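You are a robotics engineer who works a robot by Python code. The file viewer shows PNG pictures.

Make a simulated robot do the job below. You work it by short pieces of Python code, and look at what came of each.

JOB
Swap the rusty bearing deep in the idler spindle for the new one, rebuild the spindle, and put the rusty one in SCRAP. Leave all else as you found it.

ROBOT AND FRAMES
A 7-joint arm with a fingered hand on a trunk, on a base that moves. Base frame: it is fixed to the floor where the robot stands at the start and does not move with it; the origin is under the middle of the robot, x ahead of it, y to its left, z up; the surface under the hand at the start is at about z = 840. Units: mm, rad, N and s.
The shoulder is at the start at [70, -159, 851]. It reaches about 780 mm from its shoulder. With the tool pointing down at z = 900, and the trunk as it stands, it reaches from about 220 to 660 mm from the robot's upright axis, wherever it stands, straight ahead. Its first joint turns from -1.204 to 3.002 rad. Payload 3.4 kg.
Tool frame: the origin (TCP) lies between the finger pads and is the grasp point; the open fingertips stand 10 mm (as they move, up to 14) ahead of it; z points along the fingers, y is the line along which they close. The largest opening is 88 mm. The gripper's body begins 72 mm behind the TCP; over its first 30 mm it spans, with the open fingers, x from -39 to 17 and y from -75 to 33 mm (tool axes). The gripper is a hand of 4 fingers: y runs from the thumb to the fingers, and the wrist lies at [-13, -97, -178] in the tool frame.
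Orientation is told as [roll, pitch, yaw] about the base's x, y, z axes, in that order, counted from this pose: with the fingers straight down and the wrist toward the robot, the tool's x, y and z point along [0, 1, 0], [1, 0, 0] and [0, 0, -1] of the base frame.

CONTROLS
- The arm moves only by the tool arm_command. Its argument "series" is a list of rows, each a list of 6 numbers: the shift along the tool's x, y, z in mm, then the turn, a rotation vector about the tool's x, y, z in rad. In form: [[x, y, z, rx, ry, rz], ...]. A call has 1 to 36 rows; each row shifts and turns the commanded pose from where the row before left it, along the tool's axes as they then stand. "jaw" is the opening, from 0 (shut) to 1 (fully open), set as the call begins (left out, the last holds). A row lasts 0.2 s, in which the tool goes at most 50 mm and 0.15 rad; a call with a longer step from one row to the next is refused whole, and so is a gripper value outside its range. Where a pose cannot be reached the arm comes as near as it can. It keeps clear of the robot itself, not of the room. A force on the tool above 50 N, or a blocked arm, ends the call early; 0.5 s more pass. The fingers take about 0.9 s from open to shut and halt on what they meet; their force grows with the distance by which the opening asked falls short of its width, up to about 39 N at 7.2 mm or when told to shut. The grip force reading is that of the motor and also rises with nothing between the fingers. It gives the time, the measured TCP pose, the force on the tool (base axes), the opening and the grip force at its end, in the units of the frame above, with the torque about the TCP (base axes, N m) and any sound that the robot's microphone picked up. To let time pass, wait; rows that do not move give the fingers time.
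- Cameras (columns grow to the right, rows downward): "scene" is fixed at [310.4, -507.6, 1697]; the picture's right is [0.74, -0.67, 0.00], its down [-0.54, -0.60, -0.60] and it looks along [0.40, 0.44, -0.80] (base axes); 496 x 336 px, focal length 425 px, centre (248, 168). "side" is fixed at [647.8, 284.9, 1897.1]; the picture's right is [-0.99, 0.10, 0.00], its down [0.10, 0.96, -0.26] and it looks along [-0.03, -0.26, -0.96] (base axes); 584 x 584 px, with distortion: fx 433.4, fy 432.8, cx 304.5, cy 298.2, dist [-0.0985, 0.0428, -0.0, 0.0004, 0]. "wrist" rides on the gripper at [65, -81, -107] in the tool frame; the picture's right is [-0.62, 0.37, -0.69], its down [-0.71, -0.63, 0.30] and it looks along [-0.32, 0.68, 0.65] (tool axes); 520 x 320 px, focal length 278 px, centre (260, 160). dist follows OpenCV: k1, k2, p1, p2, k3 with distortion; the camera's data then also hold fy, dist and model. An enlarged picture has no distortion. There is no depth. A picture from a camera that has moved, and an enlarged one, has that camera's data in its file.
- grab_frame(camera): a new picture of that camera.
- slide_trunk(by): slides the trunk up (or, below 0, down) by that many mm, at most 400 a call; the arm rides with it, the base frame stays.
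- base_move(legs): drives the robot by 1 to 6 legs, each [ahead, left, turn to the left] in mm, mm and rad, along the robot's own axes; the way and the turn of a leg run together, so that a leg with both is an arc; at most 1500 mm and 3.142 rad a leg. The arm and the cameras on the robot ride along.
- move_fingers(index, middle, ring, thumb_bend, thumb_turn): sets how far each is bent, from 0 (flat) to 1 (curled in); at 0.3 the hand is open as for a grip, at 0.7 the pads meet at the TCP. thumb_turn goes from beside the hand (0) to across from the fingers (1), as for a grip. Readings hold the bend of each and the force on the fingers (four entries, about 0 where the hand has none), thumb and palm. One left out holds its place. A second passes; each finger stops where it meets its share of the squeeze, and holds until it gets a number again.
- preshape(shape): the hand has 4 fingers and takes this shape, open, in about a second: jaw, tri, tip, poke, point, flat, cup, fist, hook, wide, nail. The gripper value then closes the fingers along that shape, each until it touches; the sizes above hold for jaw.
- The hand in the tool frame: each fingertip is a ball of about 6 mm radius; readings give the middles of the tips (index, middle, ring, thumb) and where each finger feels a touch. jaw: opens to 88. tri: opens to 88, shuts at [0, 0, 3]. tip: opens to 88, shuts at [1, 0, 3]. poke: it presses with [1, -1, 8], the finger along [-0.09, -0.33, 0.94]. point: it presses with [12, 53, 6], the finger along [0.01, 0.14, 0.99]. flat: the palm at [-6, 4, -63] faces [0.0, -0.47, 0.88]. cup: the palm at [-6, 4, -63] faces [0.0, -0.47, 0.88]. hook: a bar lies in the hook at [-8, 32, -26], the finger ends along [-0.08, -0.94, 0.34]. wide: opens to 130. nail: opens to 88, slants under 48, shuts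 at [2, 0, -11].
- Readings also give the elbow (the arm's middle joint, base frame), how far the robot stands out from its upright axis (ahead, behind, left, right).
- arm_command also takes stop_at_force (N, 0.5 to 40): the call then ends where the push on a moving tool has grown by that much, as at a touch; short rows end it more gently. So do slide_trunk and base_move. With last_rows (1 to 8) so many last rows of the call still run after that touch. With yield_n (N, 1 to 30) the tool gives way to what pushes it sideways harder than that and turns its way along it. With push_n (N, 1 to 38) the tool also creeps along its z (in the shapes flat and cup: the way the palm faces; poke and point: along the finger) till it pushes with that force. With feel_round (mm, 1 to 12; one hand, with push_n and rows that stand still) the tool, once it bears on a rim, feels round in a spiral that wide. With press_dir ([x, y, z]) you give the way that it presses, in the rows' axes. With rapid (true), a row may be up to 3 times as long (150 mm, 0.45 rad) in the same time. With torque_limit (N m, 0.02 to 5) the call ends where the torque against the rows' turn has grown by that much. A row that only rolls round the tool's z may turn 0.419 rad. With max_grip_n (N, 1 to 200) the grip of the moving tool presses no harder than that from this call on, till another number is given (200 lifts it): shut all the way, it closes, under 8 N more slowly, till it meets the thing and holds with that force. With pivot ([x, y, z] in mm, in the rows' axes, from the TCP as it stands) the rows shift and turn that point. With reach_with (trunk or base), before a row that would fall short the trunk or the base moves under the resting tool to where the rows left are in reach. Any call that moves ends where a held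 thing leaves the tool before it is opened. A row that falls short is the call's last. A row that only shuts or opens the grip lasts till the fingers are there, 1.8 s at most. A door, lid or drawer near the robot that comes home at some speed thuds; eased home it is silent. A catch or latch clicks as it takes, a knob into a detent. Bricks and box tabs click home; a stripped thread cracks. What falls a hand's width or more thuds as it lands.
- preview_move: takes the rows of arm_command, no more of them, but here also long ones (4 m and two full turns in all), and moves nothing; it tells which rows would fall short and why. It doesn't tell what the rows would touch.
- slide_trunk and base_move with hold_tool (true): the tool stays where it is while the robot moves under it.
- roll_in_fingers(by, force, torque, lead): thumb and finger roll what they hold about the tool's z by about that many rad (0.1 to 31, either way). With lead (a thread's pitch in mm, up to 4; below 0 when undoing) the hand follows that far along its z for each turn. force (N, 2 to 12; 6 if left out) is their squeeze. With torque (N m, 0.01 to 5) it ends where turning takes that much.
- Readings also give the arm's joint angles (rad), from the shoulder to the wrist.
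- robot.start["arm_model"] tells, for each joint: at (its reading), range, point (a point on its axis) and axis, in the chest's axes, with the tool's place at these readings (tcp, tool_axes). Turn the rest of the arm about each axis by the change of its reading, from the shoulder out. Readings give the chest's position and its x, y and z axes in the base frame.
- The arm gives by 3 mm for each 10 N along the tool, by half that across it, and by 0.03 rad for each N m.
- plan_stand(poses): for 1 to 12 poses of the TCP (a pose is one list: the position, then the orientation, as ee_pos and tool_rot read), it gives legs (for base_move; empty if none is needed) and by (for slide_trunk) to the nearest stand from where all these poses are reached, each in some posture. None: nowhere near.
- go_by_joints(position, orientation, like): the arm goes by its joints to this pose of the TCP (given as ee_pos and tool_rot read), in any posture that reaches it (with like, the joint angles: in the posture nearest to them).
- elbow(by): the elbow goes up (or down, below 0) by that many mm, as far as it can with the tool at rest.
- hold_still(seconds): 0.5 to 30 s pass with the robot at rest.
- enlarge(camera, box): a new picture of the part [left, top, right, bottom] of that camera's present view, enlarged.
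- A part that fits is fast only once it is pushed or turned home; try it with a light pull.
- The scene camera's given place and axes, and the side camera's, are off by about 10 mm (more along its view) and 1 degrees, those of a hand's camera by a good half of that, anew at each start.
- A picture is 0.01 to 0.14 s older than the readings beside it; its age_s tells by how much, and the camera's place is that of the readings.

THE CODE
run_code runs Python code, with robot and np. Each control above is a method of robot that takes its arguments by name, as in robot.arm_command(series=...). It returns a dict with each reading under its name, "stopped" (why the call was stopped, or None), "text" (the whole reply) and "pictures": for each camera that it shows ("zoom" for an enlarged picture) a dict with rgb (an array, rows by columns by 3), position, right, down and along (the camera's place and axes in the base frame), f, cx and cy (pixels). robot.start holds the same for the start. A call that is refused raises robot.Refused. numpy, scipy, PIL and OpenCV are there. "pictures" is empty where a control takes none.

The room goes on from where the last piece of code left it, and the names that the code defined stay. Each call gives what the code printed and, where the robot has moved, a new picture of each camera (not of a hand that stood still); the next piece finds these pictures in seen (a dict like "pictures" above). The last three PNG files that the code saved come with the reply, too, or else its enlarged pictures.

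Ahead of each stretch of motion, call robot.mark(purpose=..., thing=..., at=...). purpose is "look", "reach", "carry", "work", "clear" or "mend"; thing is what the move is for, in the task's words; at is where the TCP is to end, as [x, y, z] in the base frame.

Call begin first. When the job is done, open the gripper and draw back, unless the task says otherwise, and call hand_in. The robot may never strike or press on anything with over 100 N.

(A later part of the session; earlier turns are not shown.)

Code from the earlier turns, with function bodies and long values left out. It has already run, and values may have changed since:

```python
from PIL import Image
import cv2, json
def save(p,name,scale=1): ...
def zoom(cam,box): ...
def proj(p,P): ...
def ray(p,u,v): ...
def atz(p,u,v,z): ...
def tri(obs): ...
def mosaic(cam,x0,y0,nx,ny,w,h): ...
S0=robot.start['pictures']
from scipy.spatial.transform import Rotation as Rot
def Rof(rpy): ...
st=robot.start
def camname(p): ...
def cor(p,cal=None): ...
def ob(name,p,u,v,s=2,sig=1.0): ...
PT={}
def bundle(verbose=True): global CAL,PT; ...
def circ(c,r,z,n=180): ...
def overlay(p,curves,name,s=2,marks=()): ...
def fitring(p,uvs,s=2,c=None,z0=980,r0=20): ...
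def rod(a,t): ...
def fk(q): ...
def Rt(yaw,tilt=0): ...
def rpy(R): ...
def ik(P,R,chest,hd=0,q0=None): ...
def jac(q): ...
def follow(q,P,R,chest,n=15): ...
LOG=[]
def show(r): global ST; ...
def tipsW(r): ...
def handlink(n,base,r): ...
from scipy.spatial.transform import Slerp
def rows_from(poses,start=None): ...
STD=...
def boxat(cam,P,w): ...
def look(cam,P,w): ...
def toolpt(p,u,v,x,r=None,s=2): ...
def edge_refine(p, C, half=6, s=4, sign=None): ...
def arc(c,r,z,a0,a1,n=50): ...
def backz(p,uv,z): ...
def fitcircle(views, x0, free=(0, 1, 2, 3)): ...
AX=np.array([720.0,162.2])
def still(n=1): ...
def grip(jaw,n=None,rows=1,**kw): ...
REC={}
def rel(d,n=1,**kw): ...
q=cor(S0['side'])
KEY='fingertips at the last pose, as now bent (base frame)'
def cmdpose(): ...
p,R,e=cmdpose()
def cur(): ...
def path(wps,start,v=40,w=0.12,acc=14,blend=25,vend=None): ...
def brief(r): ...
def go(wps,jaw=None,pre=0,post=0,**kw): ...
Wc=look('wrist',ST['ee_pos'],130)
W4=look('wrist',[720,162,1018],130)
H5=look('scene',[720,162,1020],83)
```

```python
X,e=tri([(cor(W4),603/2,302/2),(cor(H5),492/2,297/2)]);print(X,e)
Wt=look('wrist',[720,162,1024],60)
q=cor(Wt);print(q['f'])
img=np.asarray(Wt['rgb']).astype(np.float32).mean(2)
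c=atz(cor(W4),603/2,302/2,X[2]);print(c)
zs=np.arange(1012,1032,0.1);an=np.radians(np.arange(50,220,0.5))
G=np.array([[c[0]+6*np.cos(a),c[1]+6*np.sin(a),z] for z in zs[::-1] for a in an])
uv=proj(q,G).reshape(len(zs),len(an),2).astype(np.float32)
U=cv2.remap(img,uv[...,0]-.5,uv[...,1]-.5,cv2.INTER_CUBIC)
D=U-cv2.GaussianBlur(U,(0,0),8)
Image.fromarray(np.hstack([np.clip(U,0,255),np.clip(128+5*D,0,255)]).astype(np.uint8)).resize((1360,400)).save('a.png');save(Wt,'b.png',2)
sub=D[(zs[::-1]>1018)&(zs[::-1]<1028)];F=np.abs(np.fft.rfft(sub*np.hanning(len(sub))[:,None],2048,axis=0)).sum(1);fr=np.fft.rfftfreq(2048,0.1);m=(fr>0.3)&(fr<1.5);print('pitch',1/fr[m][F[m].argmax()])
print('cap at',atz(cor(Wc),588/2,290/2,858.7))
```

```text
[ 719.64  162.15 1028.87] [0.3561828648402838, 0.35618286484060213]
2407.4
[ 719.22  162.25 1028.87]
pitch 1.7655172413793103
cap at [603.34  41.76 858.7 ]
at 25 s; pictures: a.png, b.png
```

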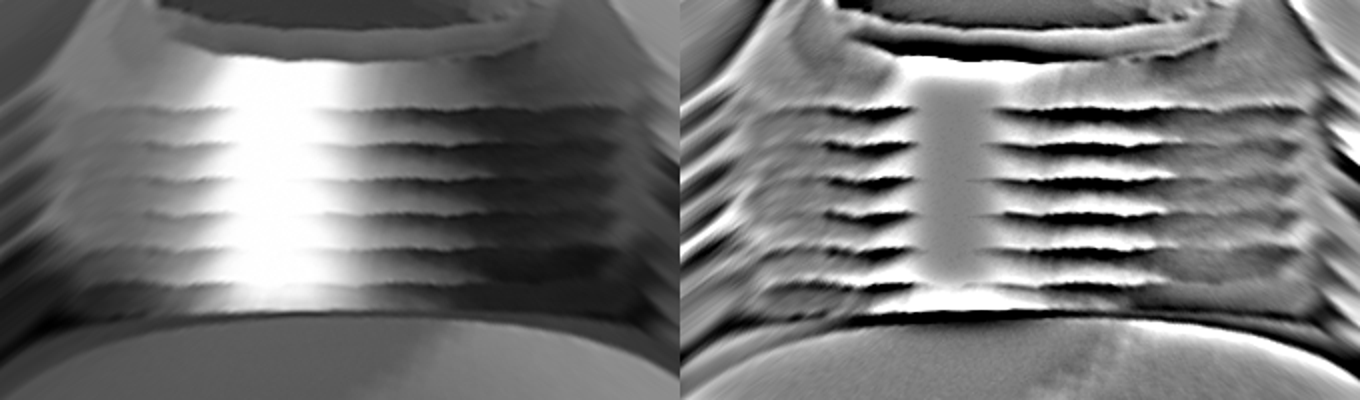

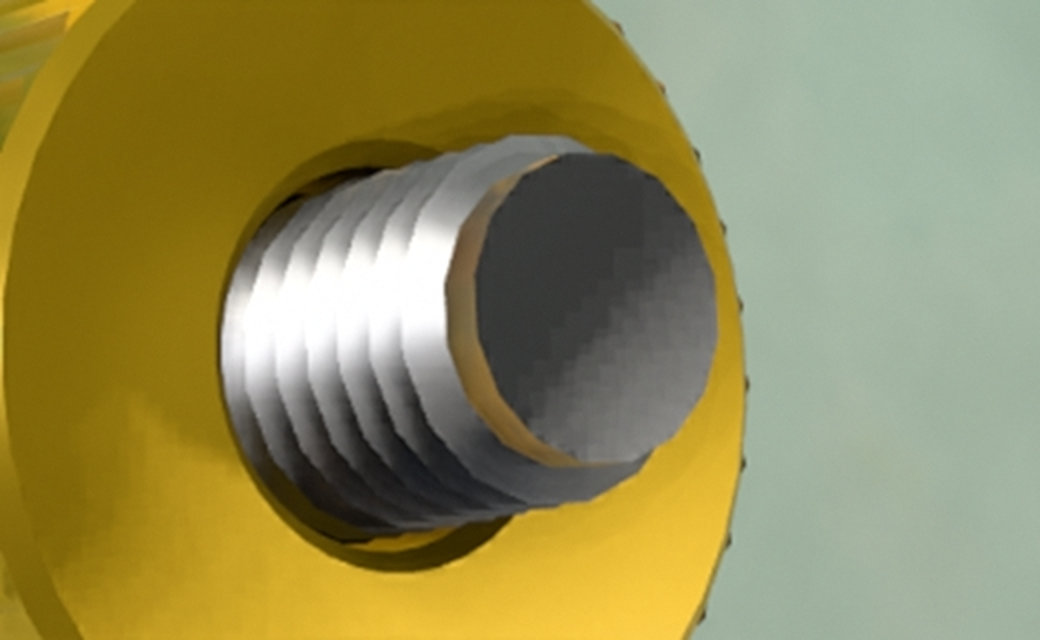

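```python
POS={'cap':np.array([603.6,41.5])}
AX=np.array([719.8,162.2])
r=go([([719.6,162.0,1014],Rt(0))],v=14,acc=6,jaw=42/88)
W5=look('wrist',[720,162,1012],130);save(W5,'a.png',2)
robot.mark(purpose='work',thing='yellow knurled nut: unscrew it',at=[719.7,162.1,1016])
r=show(robot.roll_in_fingers(by=-6.28,force=8,lead=-1.75));print(r['text'])
W6=look('wrist',[720,162,1012],130);save(W6,'b.png',2)
H6=look('scene',[720,162,1020],83);save(H6,'c.png',2)
```

```text
t 26.6 stop: None | pos [720.2, 162.2, 1013.2] rot [-0.002, -0.003, 0.001] F [-0.3, -0.4, 0.3] M [0.01, -0.01, -0.01] open 41.1 grip 0.1
   q [2.45, 1.014, 0.826, 1.641, -1.475, -1.019, 0.555] tips [-0.1, 27.4, 3.1] [1.0, -27.2, 1.7] ff [0.0, 0.0, 0.0, 0.0, 0.0, 0.1] []
t 100.9 stop: None | pos [712.3, 149.7, 1014.3] rot [0.007, -0.006, 0.835] F [1.7, 0.7, -0.6] M [0.02, 0.0, -0.02] open 57.9 grip 0.2
time: 100.9
ee_pos: [712.3, 149.7, 1014.3]
tool_rot: [0.007, -0.006, 0.835]
contact_force: [1.7, 0.7, -0.6]
mean force: [0.32, -0.11, -0.25]
moment: [0.02, 0.0, -0.02]
opening: 57.9
grasp_force: 0.2
shape: tip
bend: [0.43, 0.93, 0.95, 0.43, 1.0]
finger forces: [1.8, 0.0, 0.0, 0.1, 0.0, 0.0]
fingertips: [[0.6, 36.2, 3.3], [-8.4, -2.7, -39.7], [-20.5, -6.2, -45.7], [-0.6, -36.3, 1.7]]
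touch: [[1.5, 31.0, 4.0], -, -, -]
joint angles: [2.426, 0.944, 0.679, 1.3, -0.635, -1.086, -0.806]
elbow: [362.2, 54.6, 1181.9]
trunk travel left (down, up): [-682.0, 158.0]
robot x, y, heading: [157.6, 426.2, 0.004]
stands out: [601.0, 242.0, 254.0, 449.0]
chest position: [158.4, 427.2, 1059.1]
chest axes: [[1.0, 0.0031, -0.0009], [-0.0031, 1.0, 0.0013], [0.0009, -0.0013, 1.0]]
fingers rolled: -3.944
strokes: 7
at 101 s; pictures: scene, wrist, side, a.png, b.png, c.png
```

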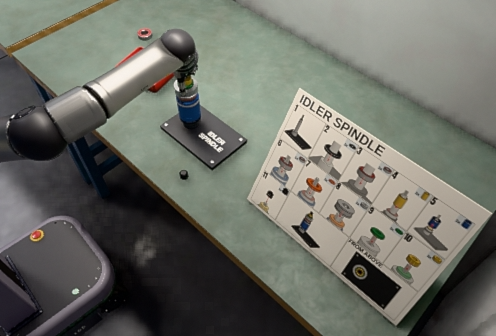

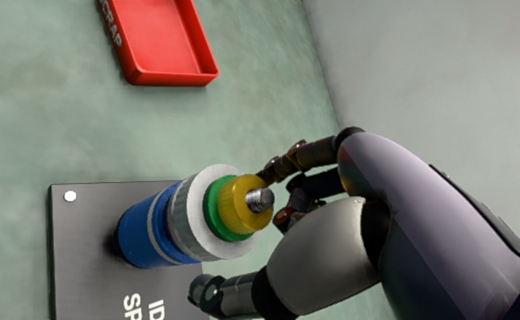

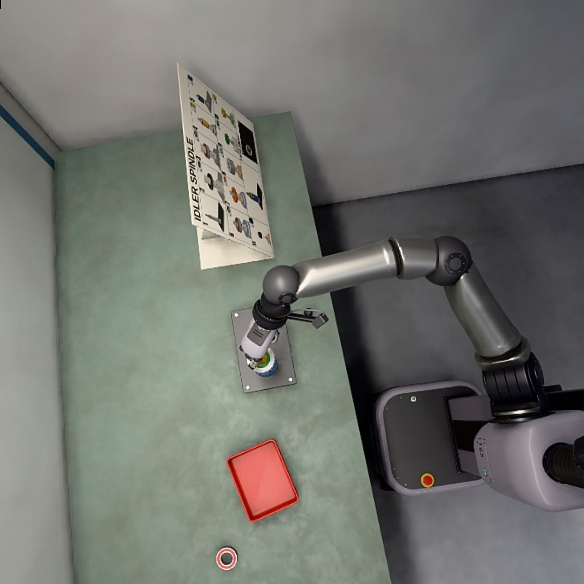

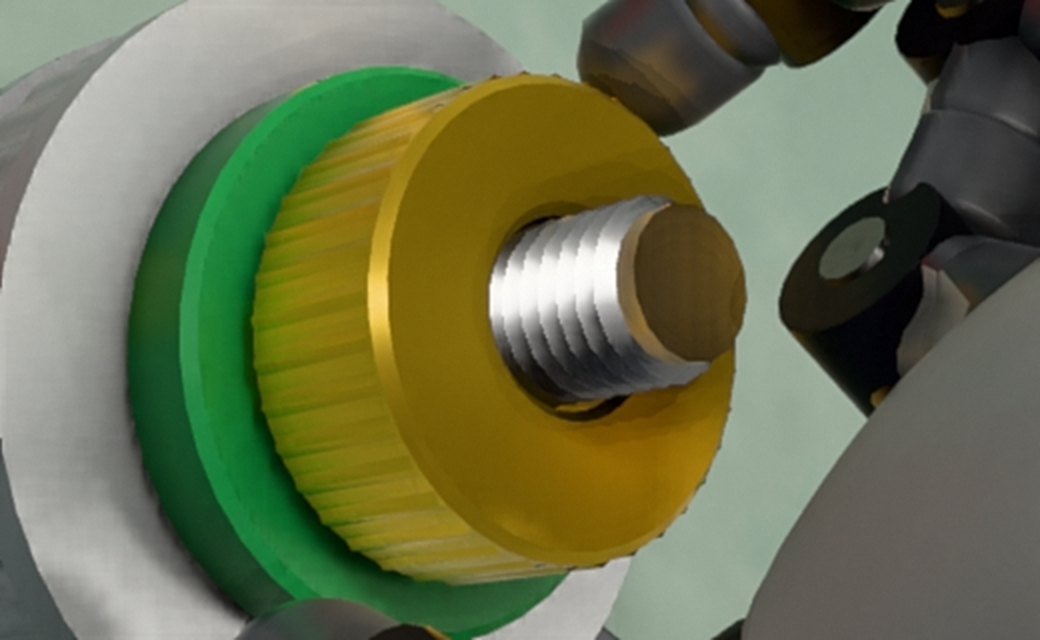

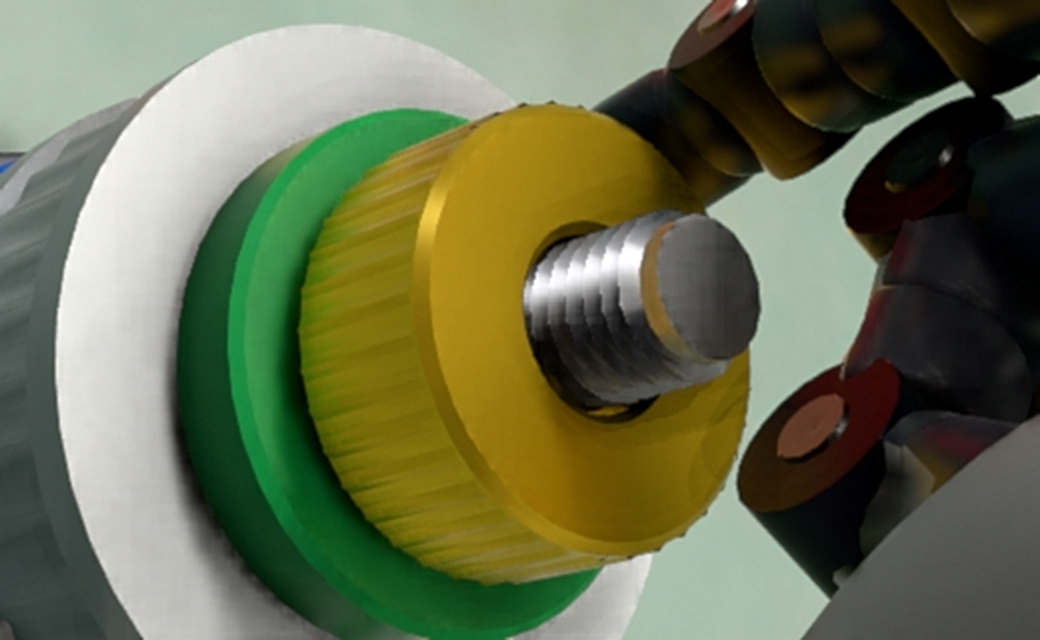

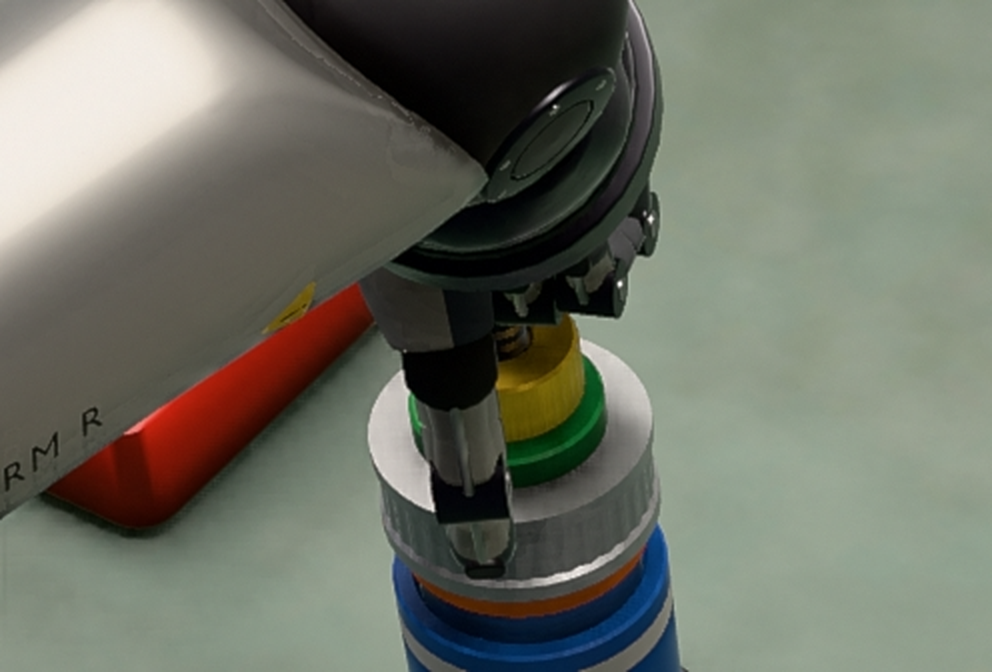

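```python
def ringuv(p,c,r,z,a0,a1,half=5,n=50): return (p,edge_refine(p,arc(c,r,z,a0,a1,n),half)[0])
for W,top,nut,gr in [(W5,(690,282),[(368,295),(530,74),(575,568),(733,380),(400,440),(400,170)],[(180,320),(230,160),(230,500)]),(W6,(709,287),[(414,270),(545,104),(610,556),(748,400),(460,455)],[(228,335),(290,165),(290,520)])]:
    c=atz(cor(W),top[0]/2,top[1]/2,1029);print(c,fitring(W,nut,c=c[:2],z0=1017,r0=16),fitring(W,gr,c=c[:2],z0=1002,r0=20))
H7=look('scene',[720,162,1020],83)
a=np.asarray(H5['rgb'])[140:280,180:330];b=np.asarray(H7['rgb'])[140:280,180:330]
Image.fromarray(np.hstack([a,b]).astype(np.uint8)).resize((1500,700),Image.BICUBIC).save('a.png')
print(cmdpose())
print(robot.preview_move(series=[[0,0,0,0,0,0]])['text'])
```

```text
[ 719.83  161.84 1029.  ] (array([  16.19, 1016.93]), np.float64(0.35367992210712274)) (array([  20.58, 1003.11]), np.float64(0.39962414327456486))
[ 721.58  160.57 1029.  ] (array([  16.13, 1017.34]), np.float64(0.07347950225157973)) (array([  20.21, 1002.56]), np.float64(0.4041419903043568))
(array([ 711.44,  148.93, 1013.73]), array([[-0.74,  0.67,  0.  ],
       [ 0.67,  0.74,  0.01],
       [ 0.  ,  0.01, -1.  ]]), np.float64(0.826845386955597))
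every row is in reach
fingertips at the last pose, as now bent (base frame): [[736.0, 176.0, 1011.0], [715.0, 141.0, 1054.0], [723.0, 130.0, 1059.0], [687.0, 122.0, 1011.0]]
at 101 s; pictures: scene, wrist, side, a.png
```

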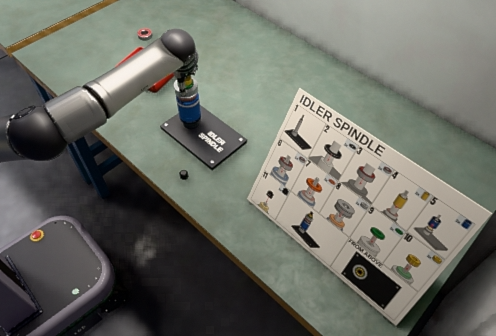

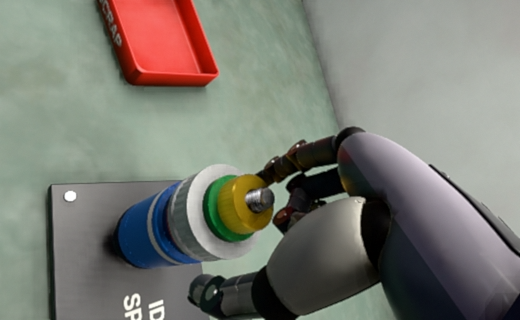

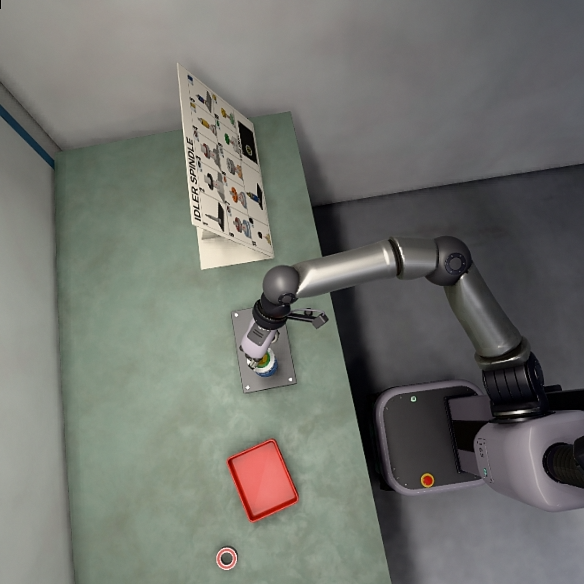

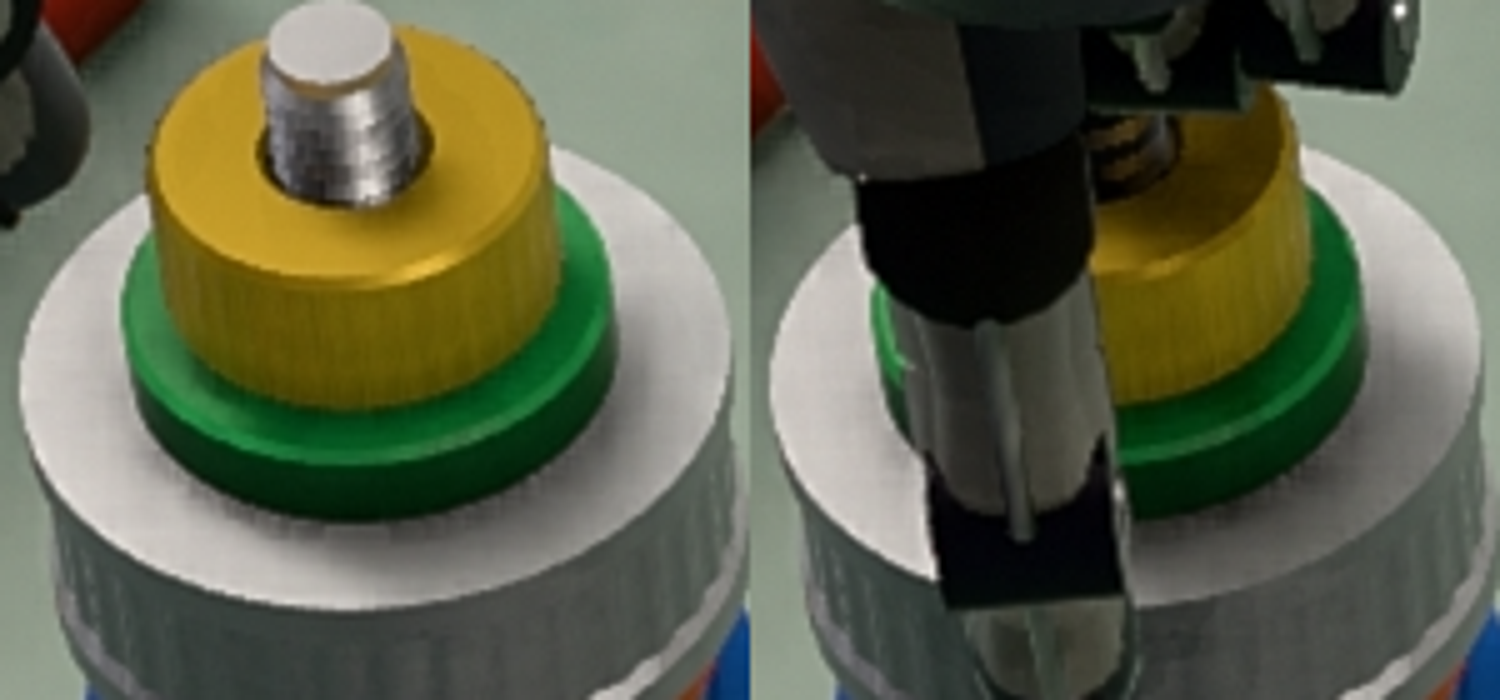

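```python
T6=tipsW(ST)
overlay(H7,[],'a.png',2,marks=list(T6)+[[719.8,162.2,1029]])
W6b=zoom('wrist',[20,140,312,320]);overlay(W6b,[circ(AX,29.05,995.3)],'b.png',2,marks=list(T6)+[PT[k] for k in('bFL','cFL')])
S6=look('side',ST['ee_pos'],98);overlay(S6,[],'c.png',2,marks=[np.array(ST['ee_pos'])+Rof(ST['tool_rot'])@Rof(st['tool_rot']).T@(PT[k]-st['ee_pos']) for k in('scr1','scr2')]+list(T6))
s=cur()
for y in(-2.1,-1.8,1.4,1.6):
    rows=rows_from(path([([719.8,162.2,1014.5],Rt(np.degrees(y)))],s,w=0.14),s);print(y,len(rows),robot.preview_move(series=rows)['text'][:200])
```

```text
-2.1 24 every row is in reach
fingertips at the last pose, as now bent (base frame): [[702.0, 131.0, 1011.0], [714.0, 169.0, 1054.0], [705.0, 178.0, 1060.0], [738.0, 194.0, 1012.0]]
-1.8 22 every row is in reach
fingertips at the last pose, as now bent (base frame): [[712.0, 127.0, 1011.0], [713.0, 167.0, 1054.0], [701.0, 173.0, 1060.0], [728.0, 198.0, 1012.0]]
1.4 7 every row is in reach
fingertips at the last pose, as now bent (base frame): [[726.0, 198.0, 1011.0], [727.0, 158.0, 1054.0], [740.0, 153.0, 1060.0], [714.0, 127.0, 1012.0]]
1.6 9 every row is in reach
fingertips at the last pose, as now bent (base frame): [[719.0, 198.0, 1011.0], [728.0, 160.0, 1054.0], [741.0, 157.0, 1060.0], [721.0, 126.0, 1012.0]]
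at 101 s; pictures: scene, wrist, side, a.png, b.png, c.png
```

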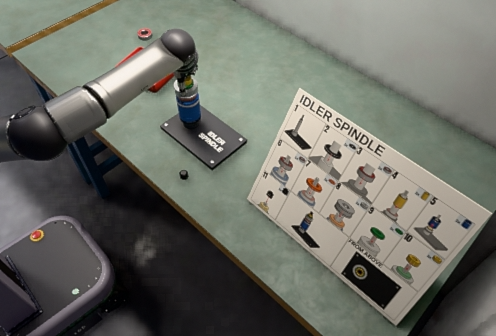

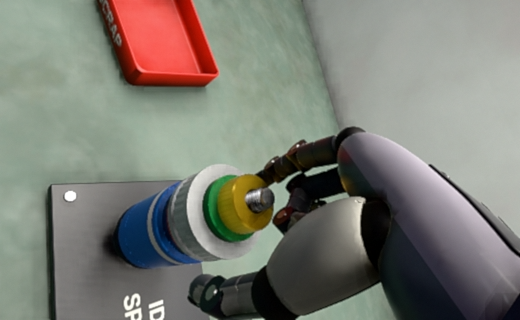

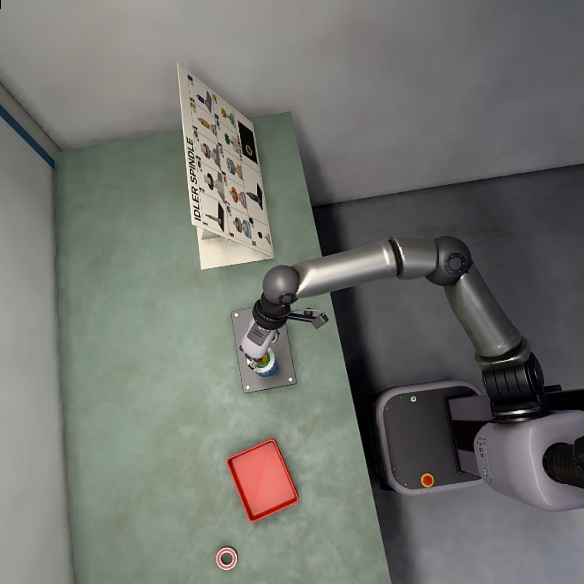

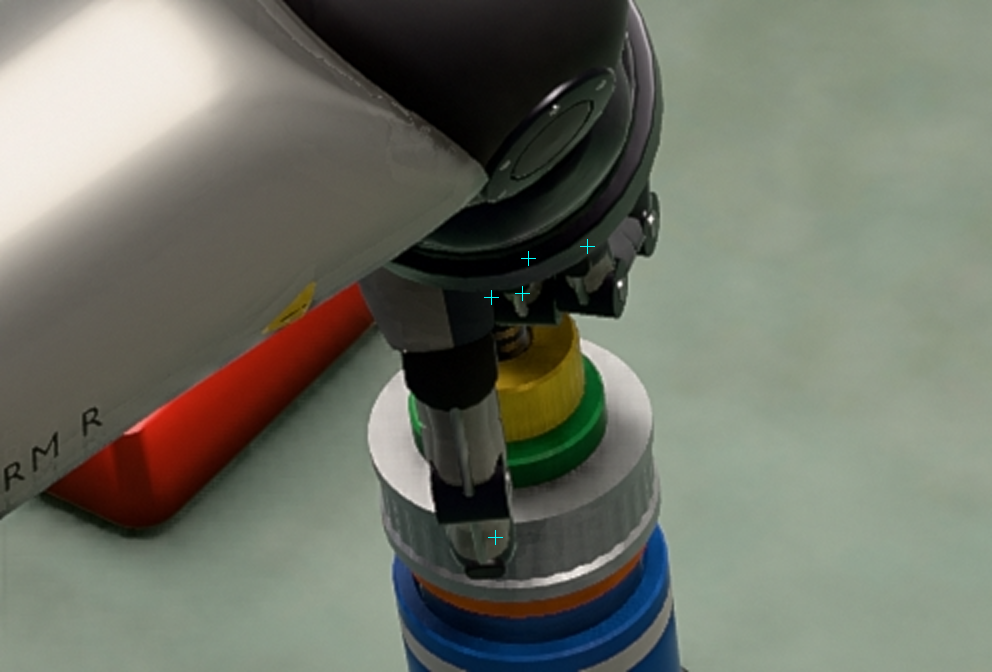

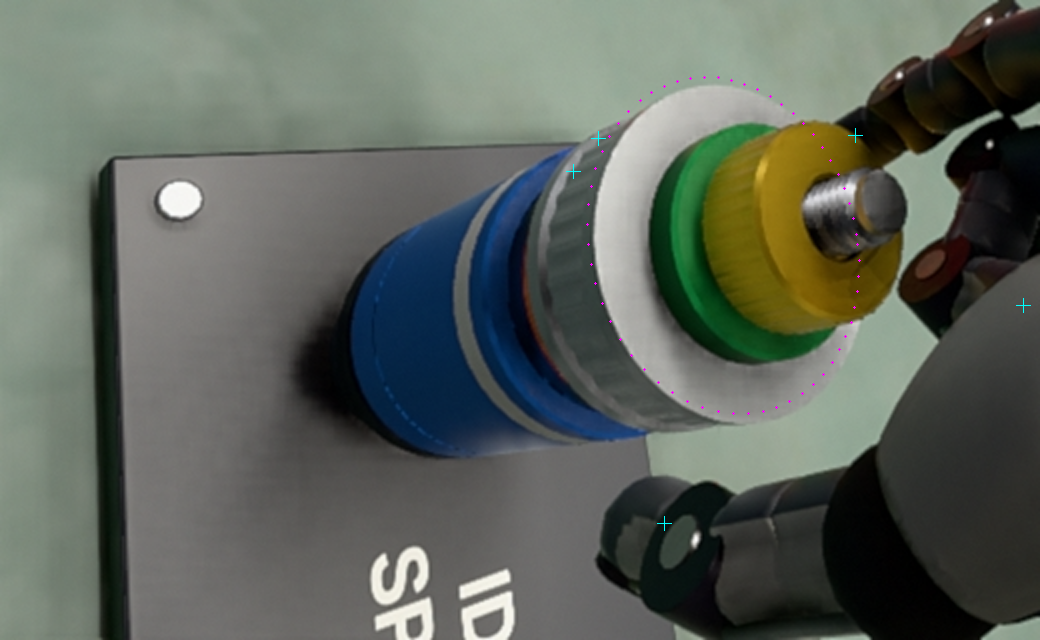

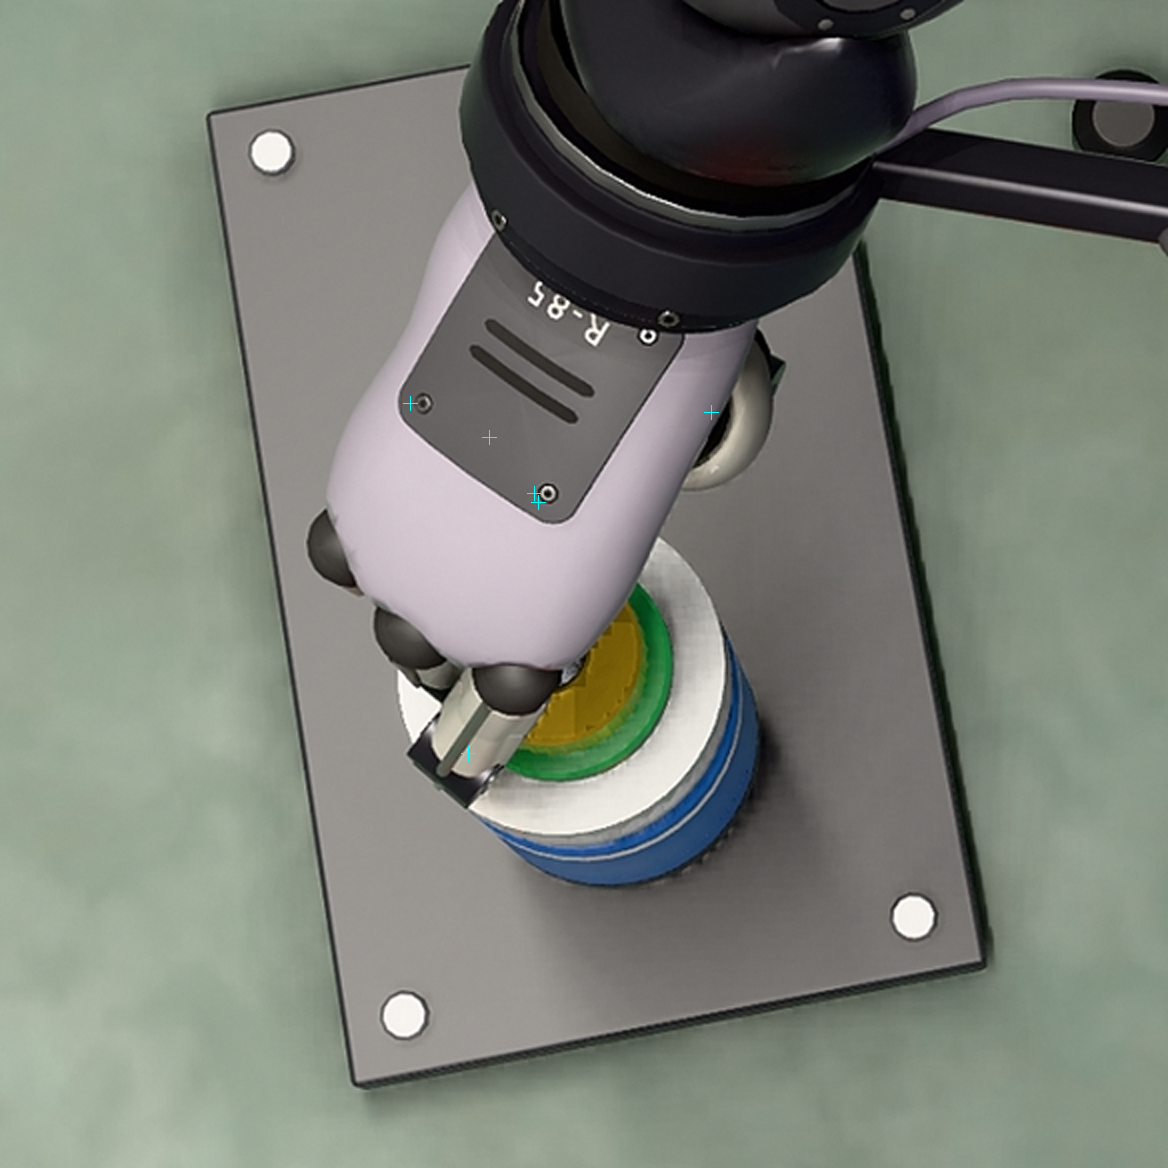

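```python
def camang(p,c):
    d=cor(p)['position'][:2]-np.asarray(c)[:2];return np.degrees(np.arctan2(d[1],d[0]))
def ringfit(p,c,r,z,a0=-95,a1=75,free=(0,1),halves=(14,6,3),name=None,n=60):
    x=np.array([c[0],c[1],z,r],float);a=camang(p,c)
    for h in halves:
        v=ringuv(p,x[:2],x[3],x[2],a+a0,a+a1,h,n);x,e=fitcircle([v],x,free)
    if name: overlay(p,[circ(x[:2],x[3],x[2])],name,2,marks=backz(p,v[1][::6],x[2]))
    return x,e
robot.mark(purpose='mend',thing='yellow knurled nut: centre the hand on it again',at=[719.8,162.2,1014.5])
r=go([([719.8,162.2,1014.5],Rt(30)),([719.8,162.2,1014.5],Rt(np.degrees(-1.7)))],w=0.145,acc=20)
W7=look('wrist',[720,162,1000],200);print(ringfit(W7,AX,29.05,995.3,name='a.png'),ringfit(W7,AX,29.05,995.3,free=(0,1,2)))
save(look('scene',[720,162,1020],83),'b.png',2)
```

```text
t 105.4 stop: None | pos [719.8, 163.9, 1014.6] rot [-0.004, 0.002, -1.695] F [-0.3, 0.2, -0.5] M [0.01, -0.04, 0.01] open 55.6 grip 0.0
   q [2.428, -0.082, -0.152, 1.166, -0.496, -1.349, 1.761] tips [-0.1, 35.7, 2.6] [-0.6, -36.3, 1.7] ff [0.1, 0.0, 0.0, 0.0, 0.0, 0.0] []
(array([723.05, 163.5 , 995.3 ,  29.05]), 0.03827204295263975) (array([723.54, 164.32, 996.99,  29.05]), 0.07958574049356137)
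at 105 s; pictures: scene, wrist, side, a.png, b.png
```

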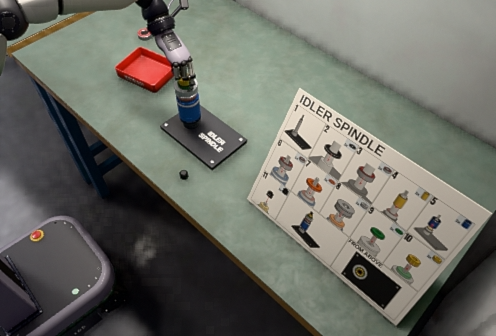

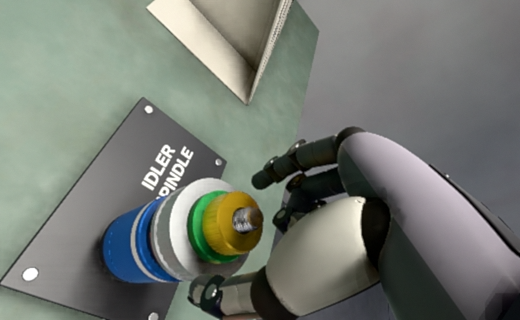

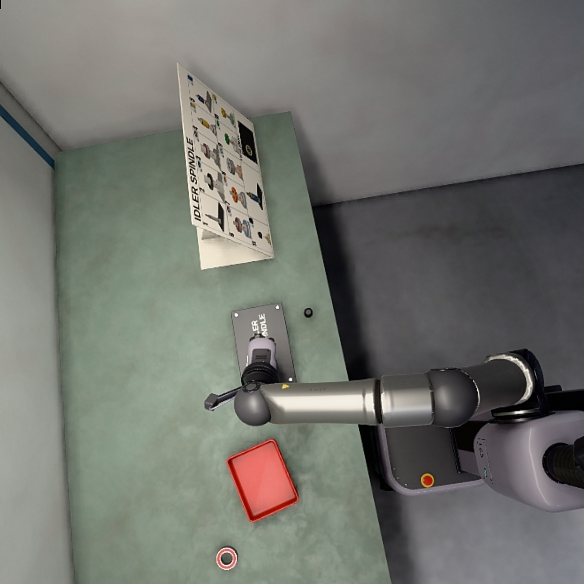

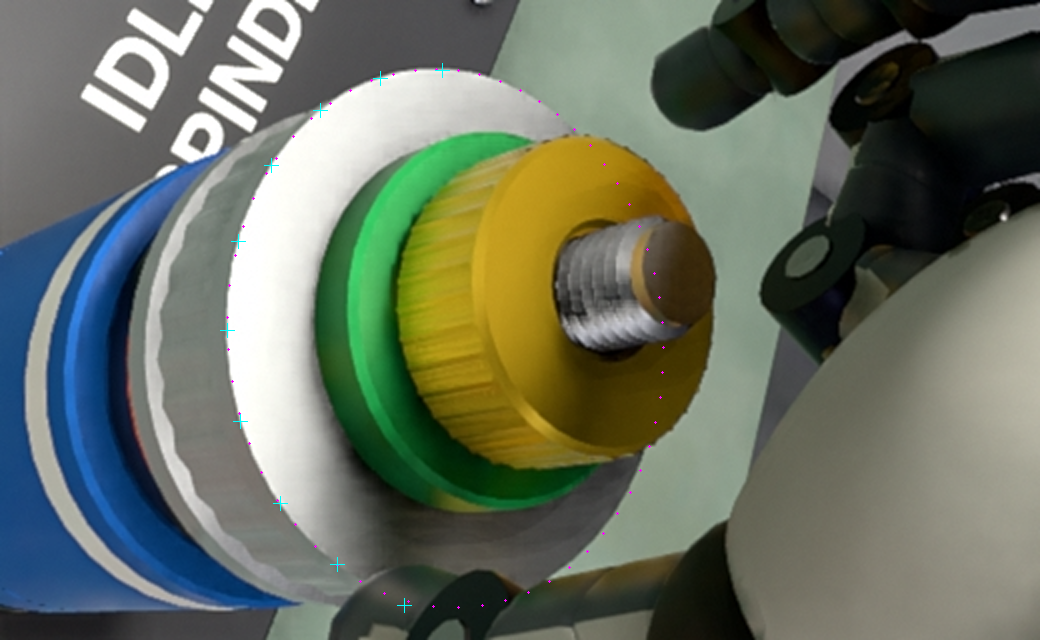

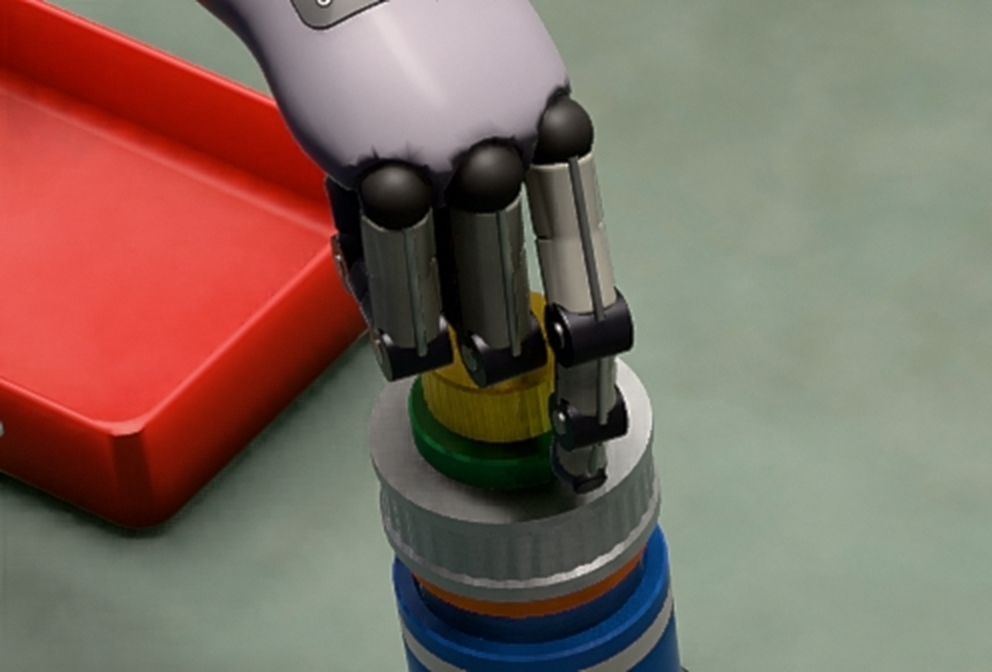

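```python
def meas(): return np.array(ST['ee_pos'],float),Rof(ST['tool_rot'])
def axis_now(name=None,z=995.3,r=29.05,c=None,w=200):
    p,R=meas();c=p[:2] if c is None else c
    W=look('wrist',[c[0],c[1],z+5],w);x,e=ringfit(W,c,r,z,name=name);return x[:2],e,W
PIN=np.array([0.5,0.3,0]);PIV=[-0.3,2.3,0.]
robot.mark(purpose='work',thing='yellow knurled nut: unscrew it',at=[722,162,1015])
p,R=meas();d=np.r_[np.array([723.05,163.5])-(p+R@PIN)[:2],0]
r=show(robot.arm_command(series=[[float(x) for x in R.T@d]+[0,0,0]],jaw=44/88));brief(r)
r=grip(0,15)
try:
    r=show(robot.arm_command(series=[[0,0,0,0,0,-a] for a in [.1,.2]+[.25]*10+[.15,.05]],pivot=PIV,torque_limit=0.5))
except robot.Refused as e:
    print('refused',e)
    r=show(robot.arm_command(series=[[0,0,-0.04,0,0,-0.15]]*20,pivot=PIV,torque_limit=0.5))
brief(r)
print(axis_now('a.png')[:2]);save(look('scene',[720,162,1020],83),'b.png',2)
```

```text
t 106.2 stop: None | pos [723.3, 161.8, 1015.1] rot [-0.005, 0.002, -1.693] F [0.0, 1.0, -0.9] M [0.0, 0.0, 0.01] open 39.5 grip 0.1
   q [2.417, -0.079, -0.154, 1.147, -0.496, -1.354, 1.754] tips [-0.5, 23.1, 2.9] [0.5, -25.5, 2.1] ff [0.0, 0.0, 0.0, 0.1, 0.0, 0.1] []
t 107.9 stop: None | pos [723.2, 161.7, 1015.1] rot [-0.004, 0.002, -1.695] F [-0.2, 0.0, 0.3] M [0.01, 0.0, 0.02] open 27.0 grip 14.9
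   tips [[1.6, 19.4, 3.1], [-6.8, -2.9, -45.1], [-20.4, -5.6, -51.1], [0.2, -18.9, 2.3]] ff [13.3, 0.0, 0.0, 0.0, 13.1, 0.0] ['mean force: [-0.1, -0.32, -0.03]', 'touch: [[0.6, 16.2, 3.3], -, -, [-0.8, -14.9, 2.2]]', "joints allow a turn about the tool's z of: [0.698, -3.316]"]
t 111.3 stop: None | pos [721.3, 160.6, 1016.5] rot [-0.007, -0.007, 1.306] F [-1.2, 3.7, 0.0] M [0.03, -0.02, 0.0] open 26.2 grip 15.2
   q [2.178, 0.785, 0.846, 0.93, -0.454, -1.442, -1.33] tips [0.4, 20.1, 2.6] [0.1, -18.2, 1.9] ff [15.5, 0.1, 0.1, 0.1, 11.6, 0.1] ['touch: [[1.3, 16.9, 3.6], -, -, [0.1, -13.3, 2.5]]']
(array([720.46, 160.1 ]), 0.045686125718313875)
at 111 s; pictures: scene, wrist, side, a.png, b.png
```

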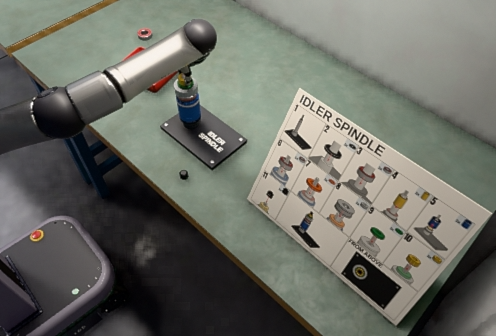

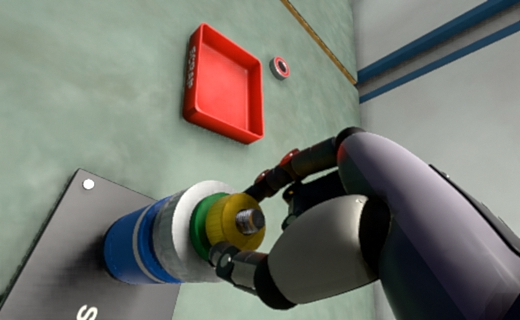

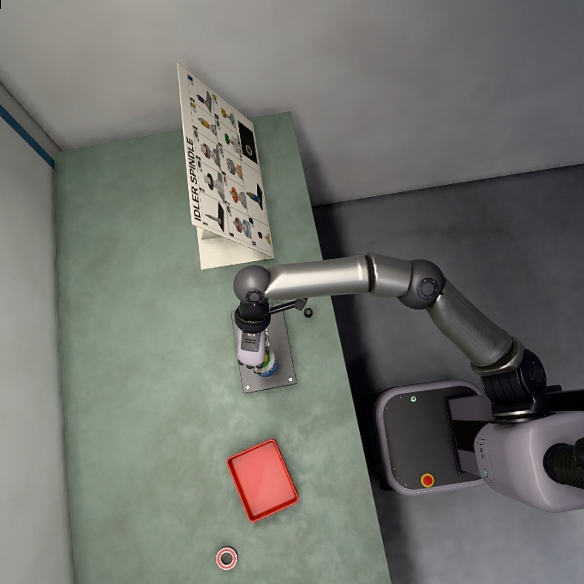

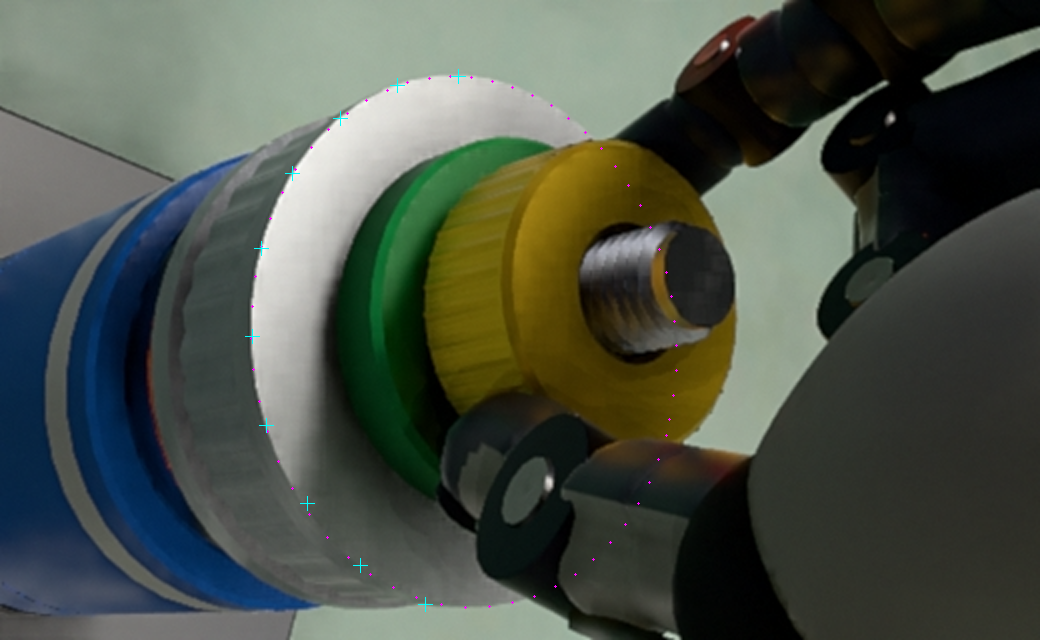

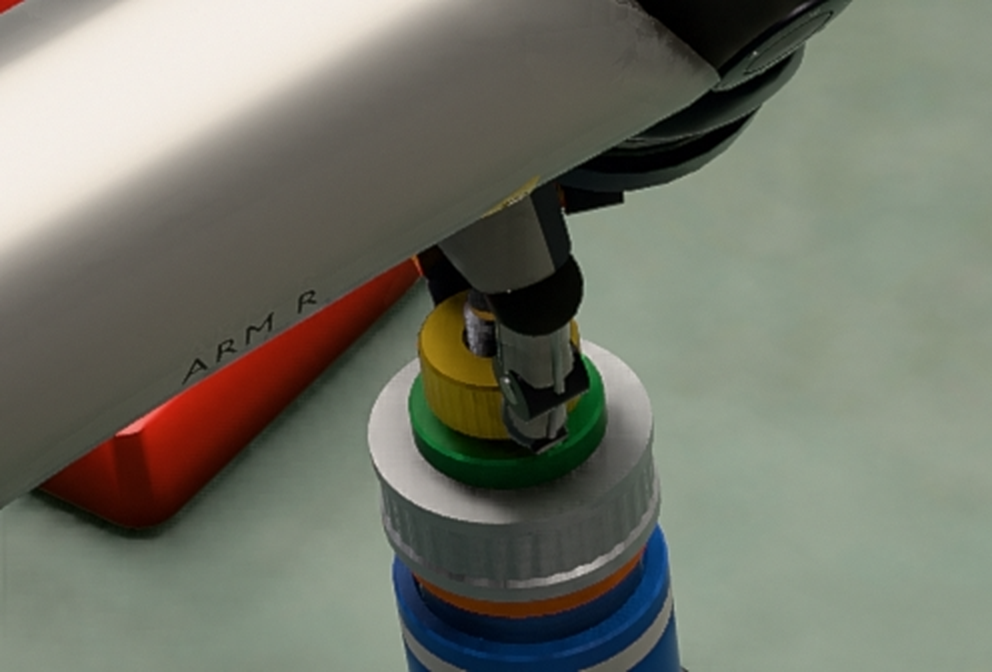

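```python
PIV=[-0.5,1.7,0.]
ROLL=[.1,.2]+[.25]*10+[.15,.05]
def nut_now(zguess,name=None):
    p,R=meas();W=look('wrist',[p[0],p[1],(zguess+995)/2+4],220)
    x,e=ringfit(W,p[:2],29.05,995.3,a0=-95,a1=60)
    # nut's lower edge (yellow against the rest) and its outline by colour
    img=np.asarray(W['rgb']).astype(float);hsv=cv2.cvtColor(img.astype(np.uint8),cv2.COLOR_RGB2HSV).astype(float)
    m=((hsv[...,0]>15)&(hsv[...,0]<42)&(hsv[...,1]>150)).astype(np.float32);m=cv2.GaussianBlur(m,(0,0),1)
    a=camang(W,x[:2]);zs=np.arange(zguess-22,zguess-6,0.1);sc=[]
    for z in zs:
        uv=proj(cor(W),arc(x[:2],16,z,a-50,a+15,30)).astype(np.float32)-.5
        sc.append(cv2.remap(m,uv[None,:,0],uv[None,:,1],cv2.INTER_LINEAR).mean())
    sc=np.array(sc);k=np.where(sc<0.5)[0];zb=zs[k[-1]] if len(k) else np.nan
    if name: overlay(W,[circ(x[:2],29.05,995.3),circ(x[:2],16,zb)],name,2)
    return x[:2],zb,e
print(nut_now(1018))
def quiet(r):
    global ST
    ST=r;LOG.append({k:v for k,v in r.items() if k!='pictures'});return r
def windback(sign=1):
    return quiet(robot.arm_command(series=still(2)+[[0,0,0,0,0,sign*a] for a in ROLL],pivot=PIV,jaw=46/88))
def stroke(d,sign=-1,tl=0.5,n=15):
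    p,R=meas()
    quiet(robot.arm_command(series=[[float(x) for x in R.T@d]+[0,0,0]]+still(3),jaw=0,max_grip_n=n))
    f0=ST['contact_force'],ST['finger forces'][0],ST['finger forces'][4]
    r=quiet(robot.arm_command(series=[[0,0,0,0,0,sign*a] for a in ROLL],pivot=PIV,torque_limit=tl))
    print('  grip F',f0,'end',r['ee_pos'],r['tool_rot'][2],'F',r['contact_force'],'M',r['moment'][2],'ff',r['finger forces'][0],r['finger forces'][4],r['stopped'],r.get('heard'))
    return r
ZB=1003.7
def undo_cycle(name=None):
    global ZB
    r=windback()
    if r['stopped']: print('STOP',r['text']);return False
    c,zb,e=nut_now(ZB+15,name);p,R=meas()
    d=np.r_[c-(p+R@PIN)[:2],0];print('back',r['ee_pos'],r['tool_rot'][2],'off',d[:2],'nut bottom',round(zb,2),'e',round(e,2))
    if not(np.linalg.norm(d)<4 and abs(zb-ZB)<3 and e<0.2): return False
    ZB=zb;d[2]=np.clip(zb+11.5-p[2],-1,2);d[:2]*=0.6
    r=stroke(d)
    return r['stopped'] is None and not r.get('heard')
for i in range(4):
    if not undo_cycle('a.png'): break
```

```text
(array([720.46, 160.17]), np.float64(1005.8000000000022), 0.039170689164478745)
back [723.0, 162.1, 1014.1] -1.703 off [0.22 0.98] nut bottom 1005.7 e 0.05
  grip F ([-1.5, 0.0, 0.5], 13.2, 14.0) end [720.8, 160.9, 1016.1] 1.302 F [-1.6, 5.2, -0.1] M -0.03 ff 16.7 12.2 None None
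back [722.2, 161.0, 1016.7] -1.695 off [0.96 2.94] nut bottom 1006.1 e 0.04
  grip F ([0.4, 0.0, 0.0], 8.4, 8.2) end [719.4, 161.0, 1018.6] 1.305 F [-2.9, 4.0, 0.1] M -0.01 ff 16.0 12.9 None None
back [724.0, 163.4, 1016.9] -1.698 off [-0.98  0.03] nut bottom 1007.2 e 0.05
  grip F ([-0.2, -0.3, 0.0], 5.7, 5.4) end [719.6, 160.2, 1019.6] 1.3 F [-0.7, 2.7, 0.8] M -0.03 ff 15.2 13.2 None None
back [722.6, 163.1, 1019.5] -1.695 off [ 0.7  -0.45] nut bottom 1008.2 e 0.06
  grip F ([-0.1, -2.1, -0.4], 14.9, 12.9) end [720.5, 161.1, 1020.5] 1.306 F [-1.8, 4.2, 0.2] M -0.04 ff 16.4 13.0 None None
at 152 s; pictures: scene, wrist, side, a.png
```

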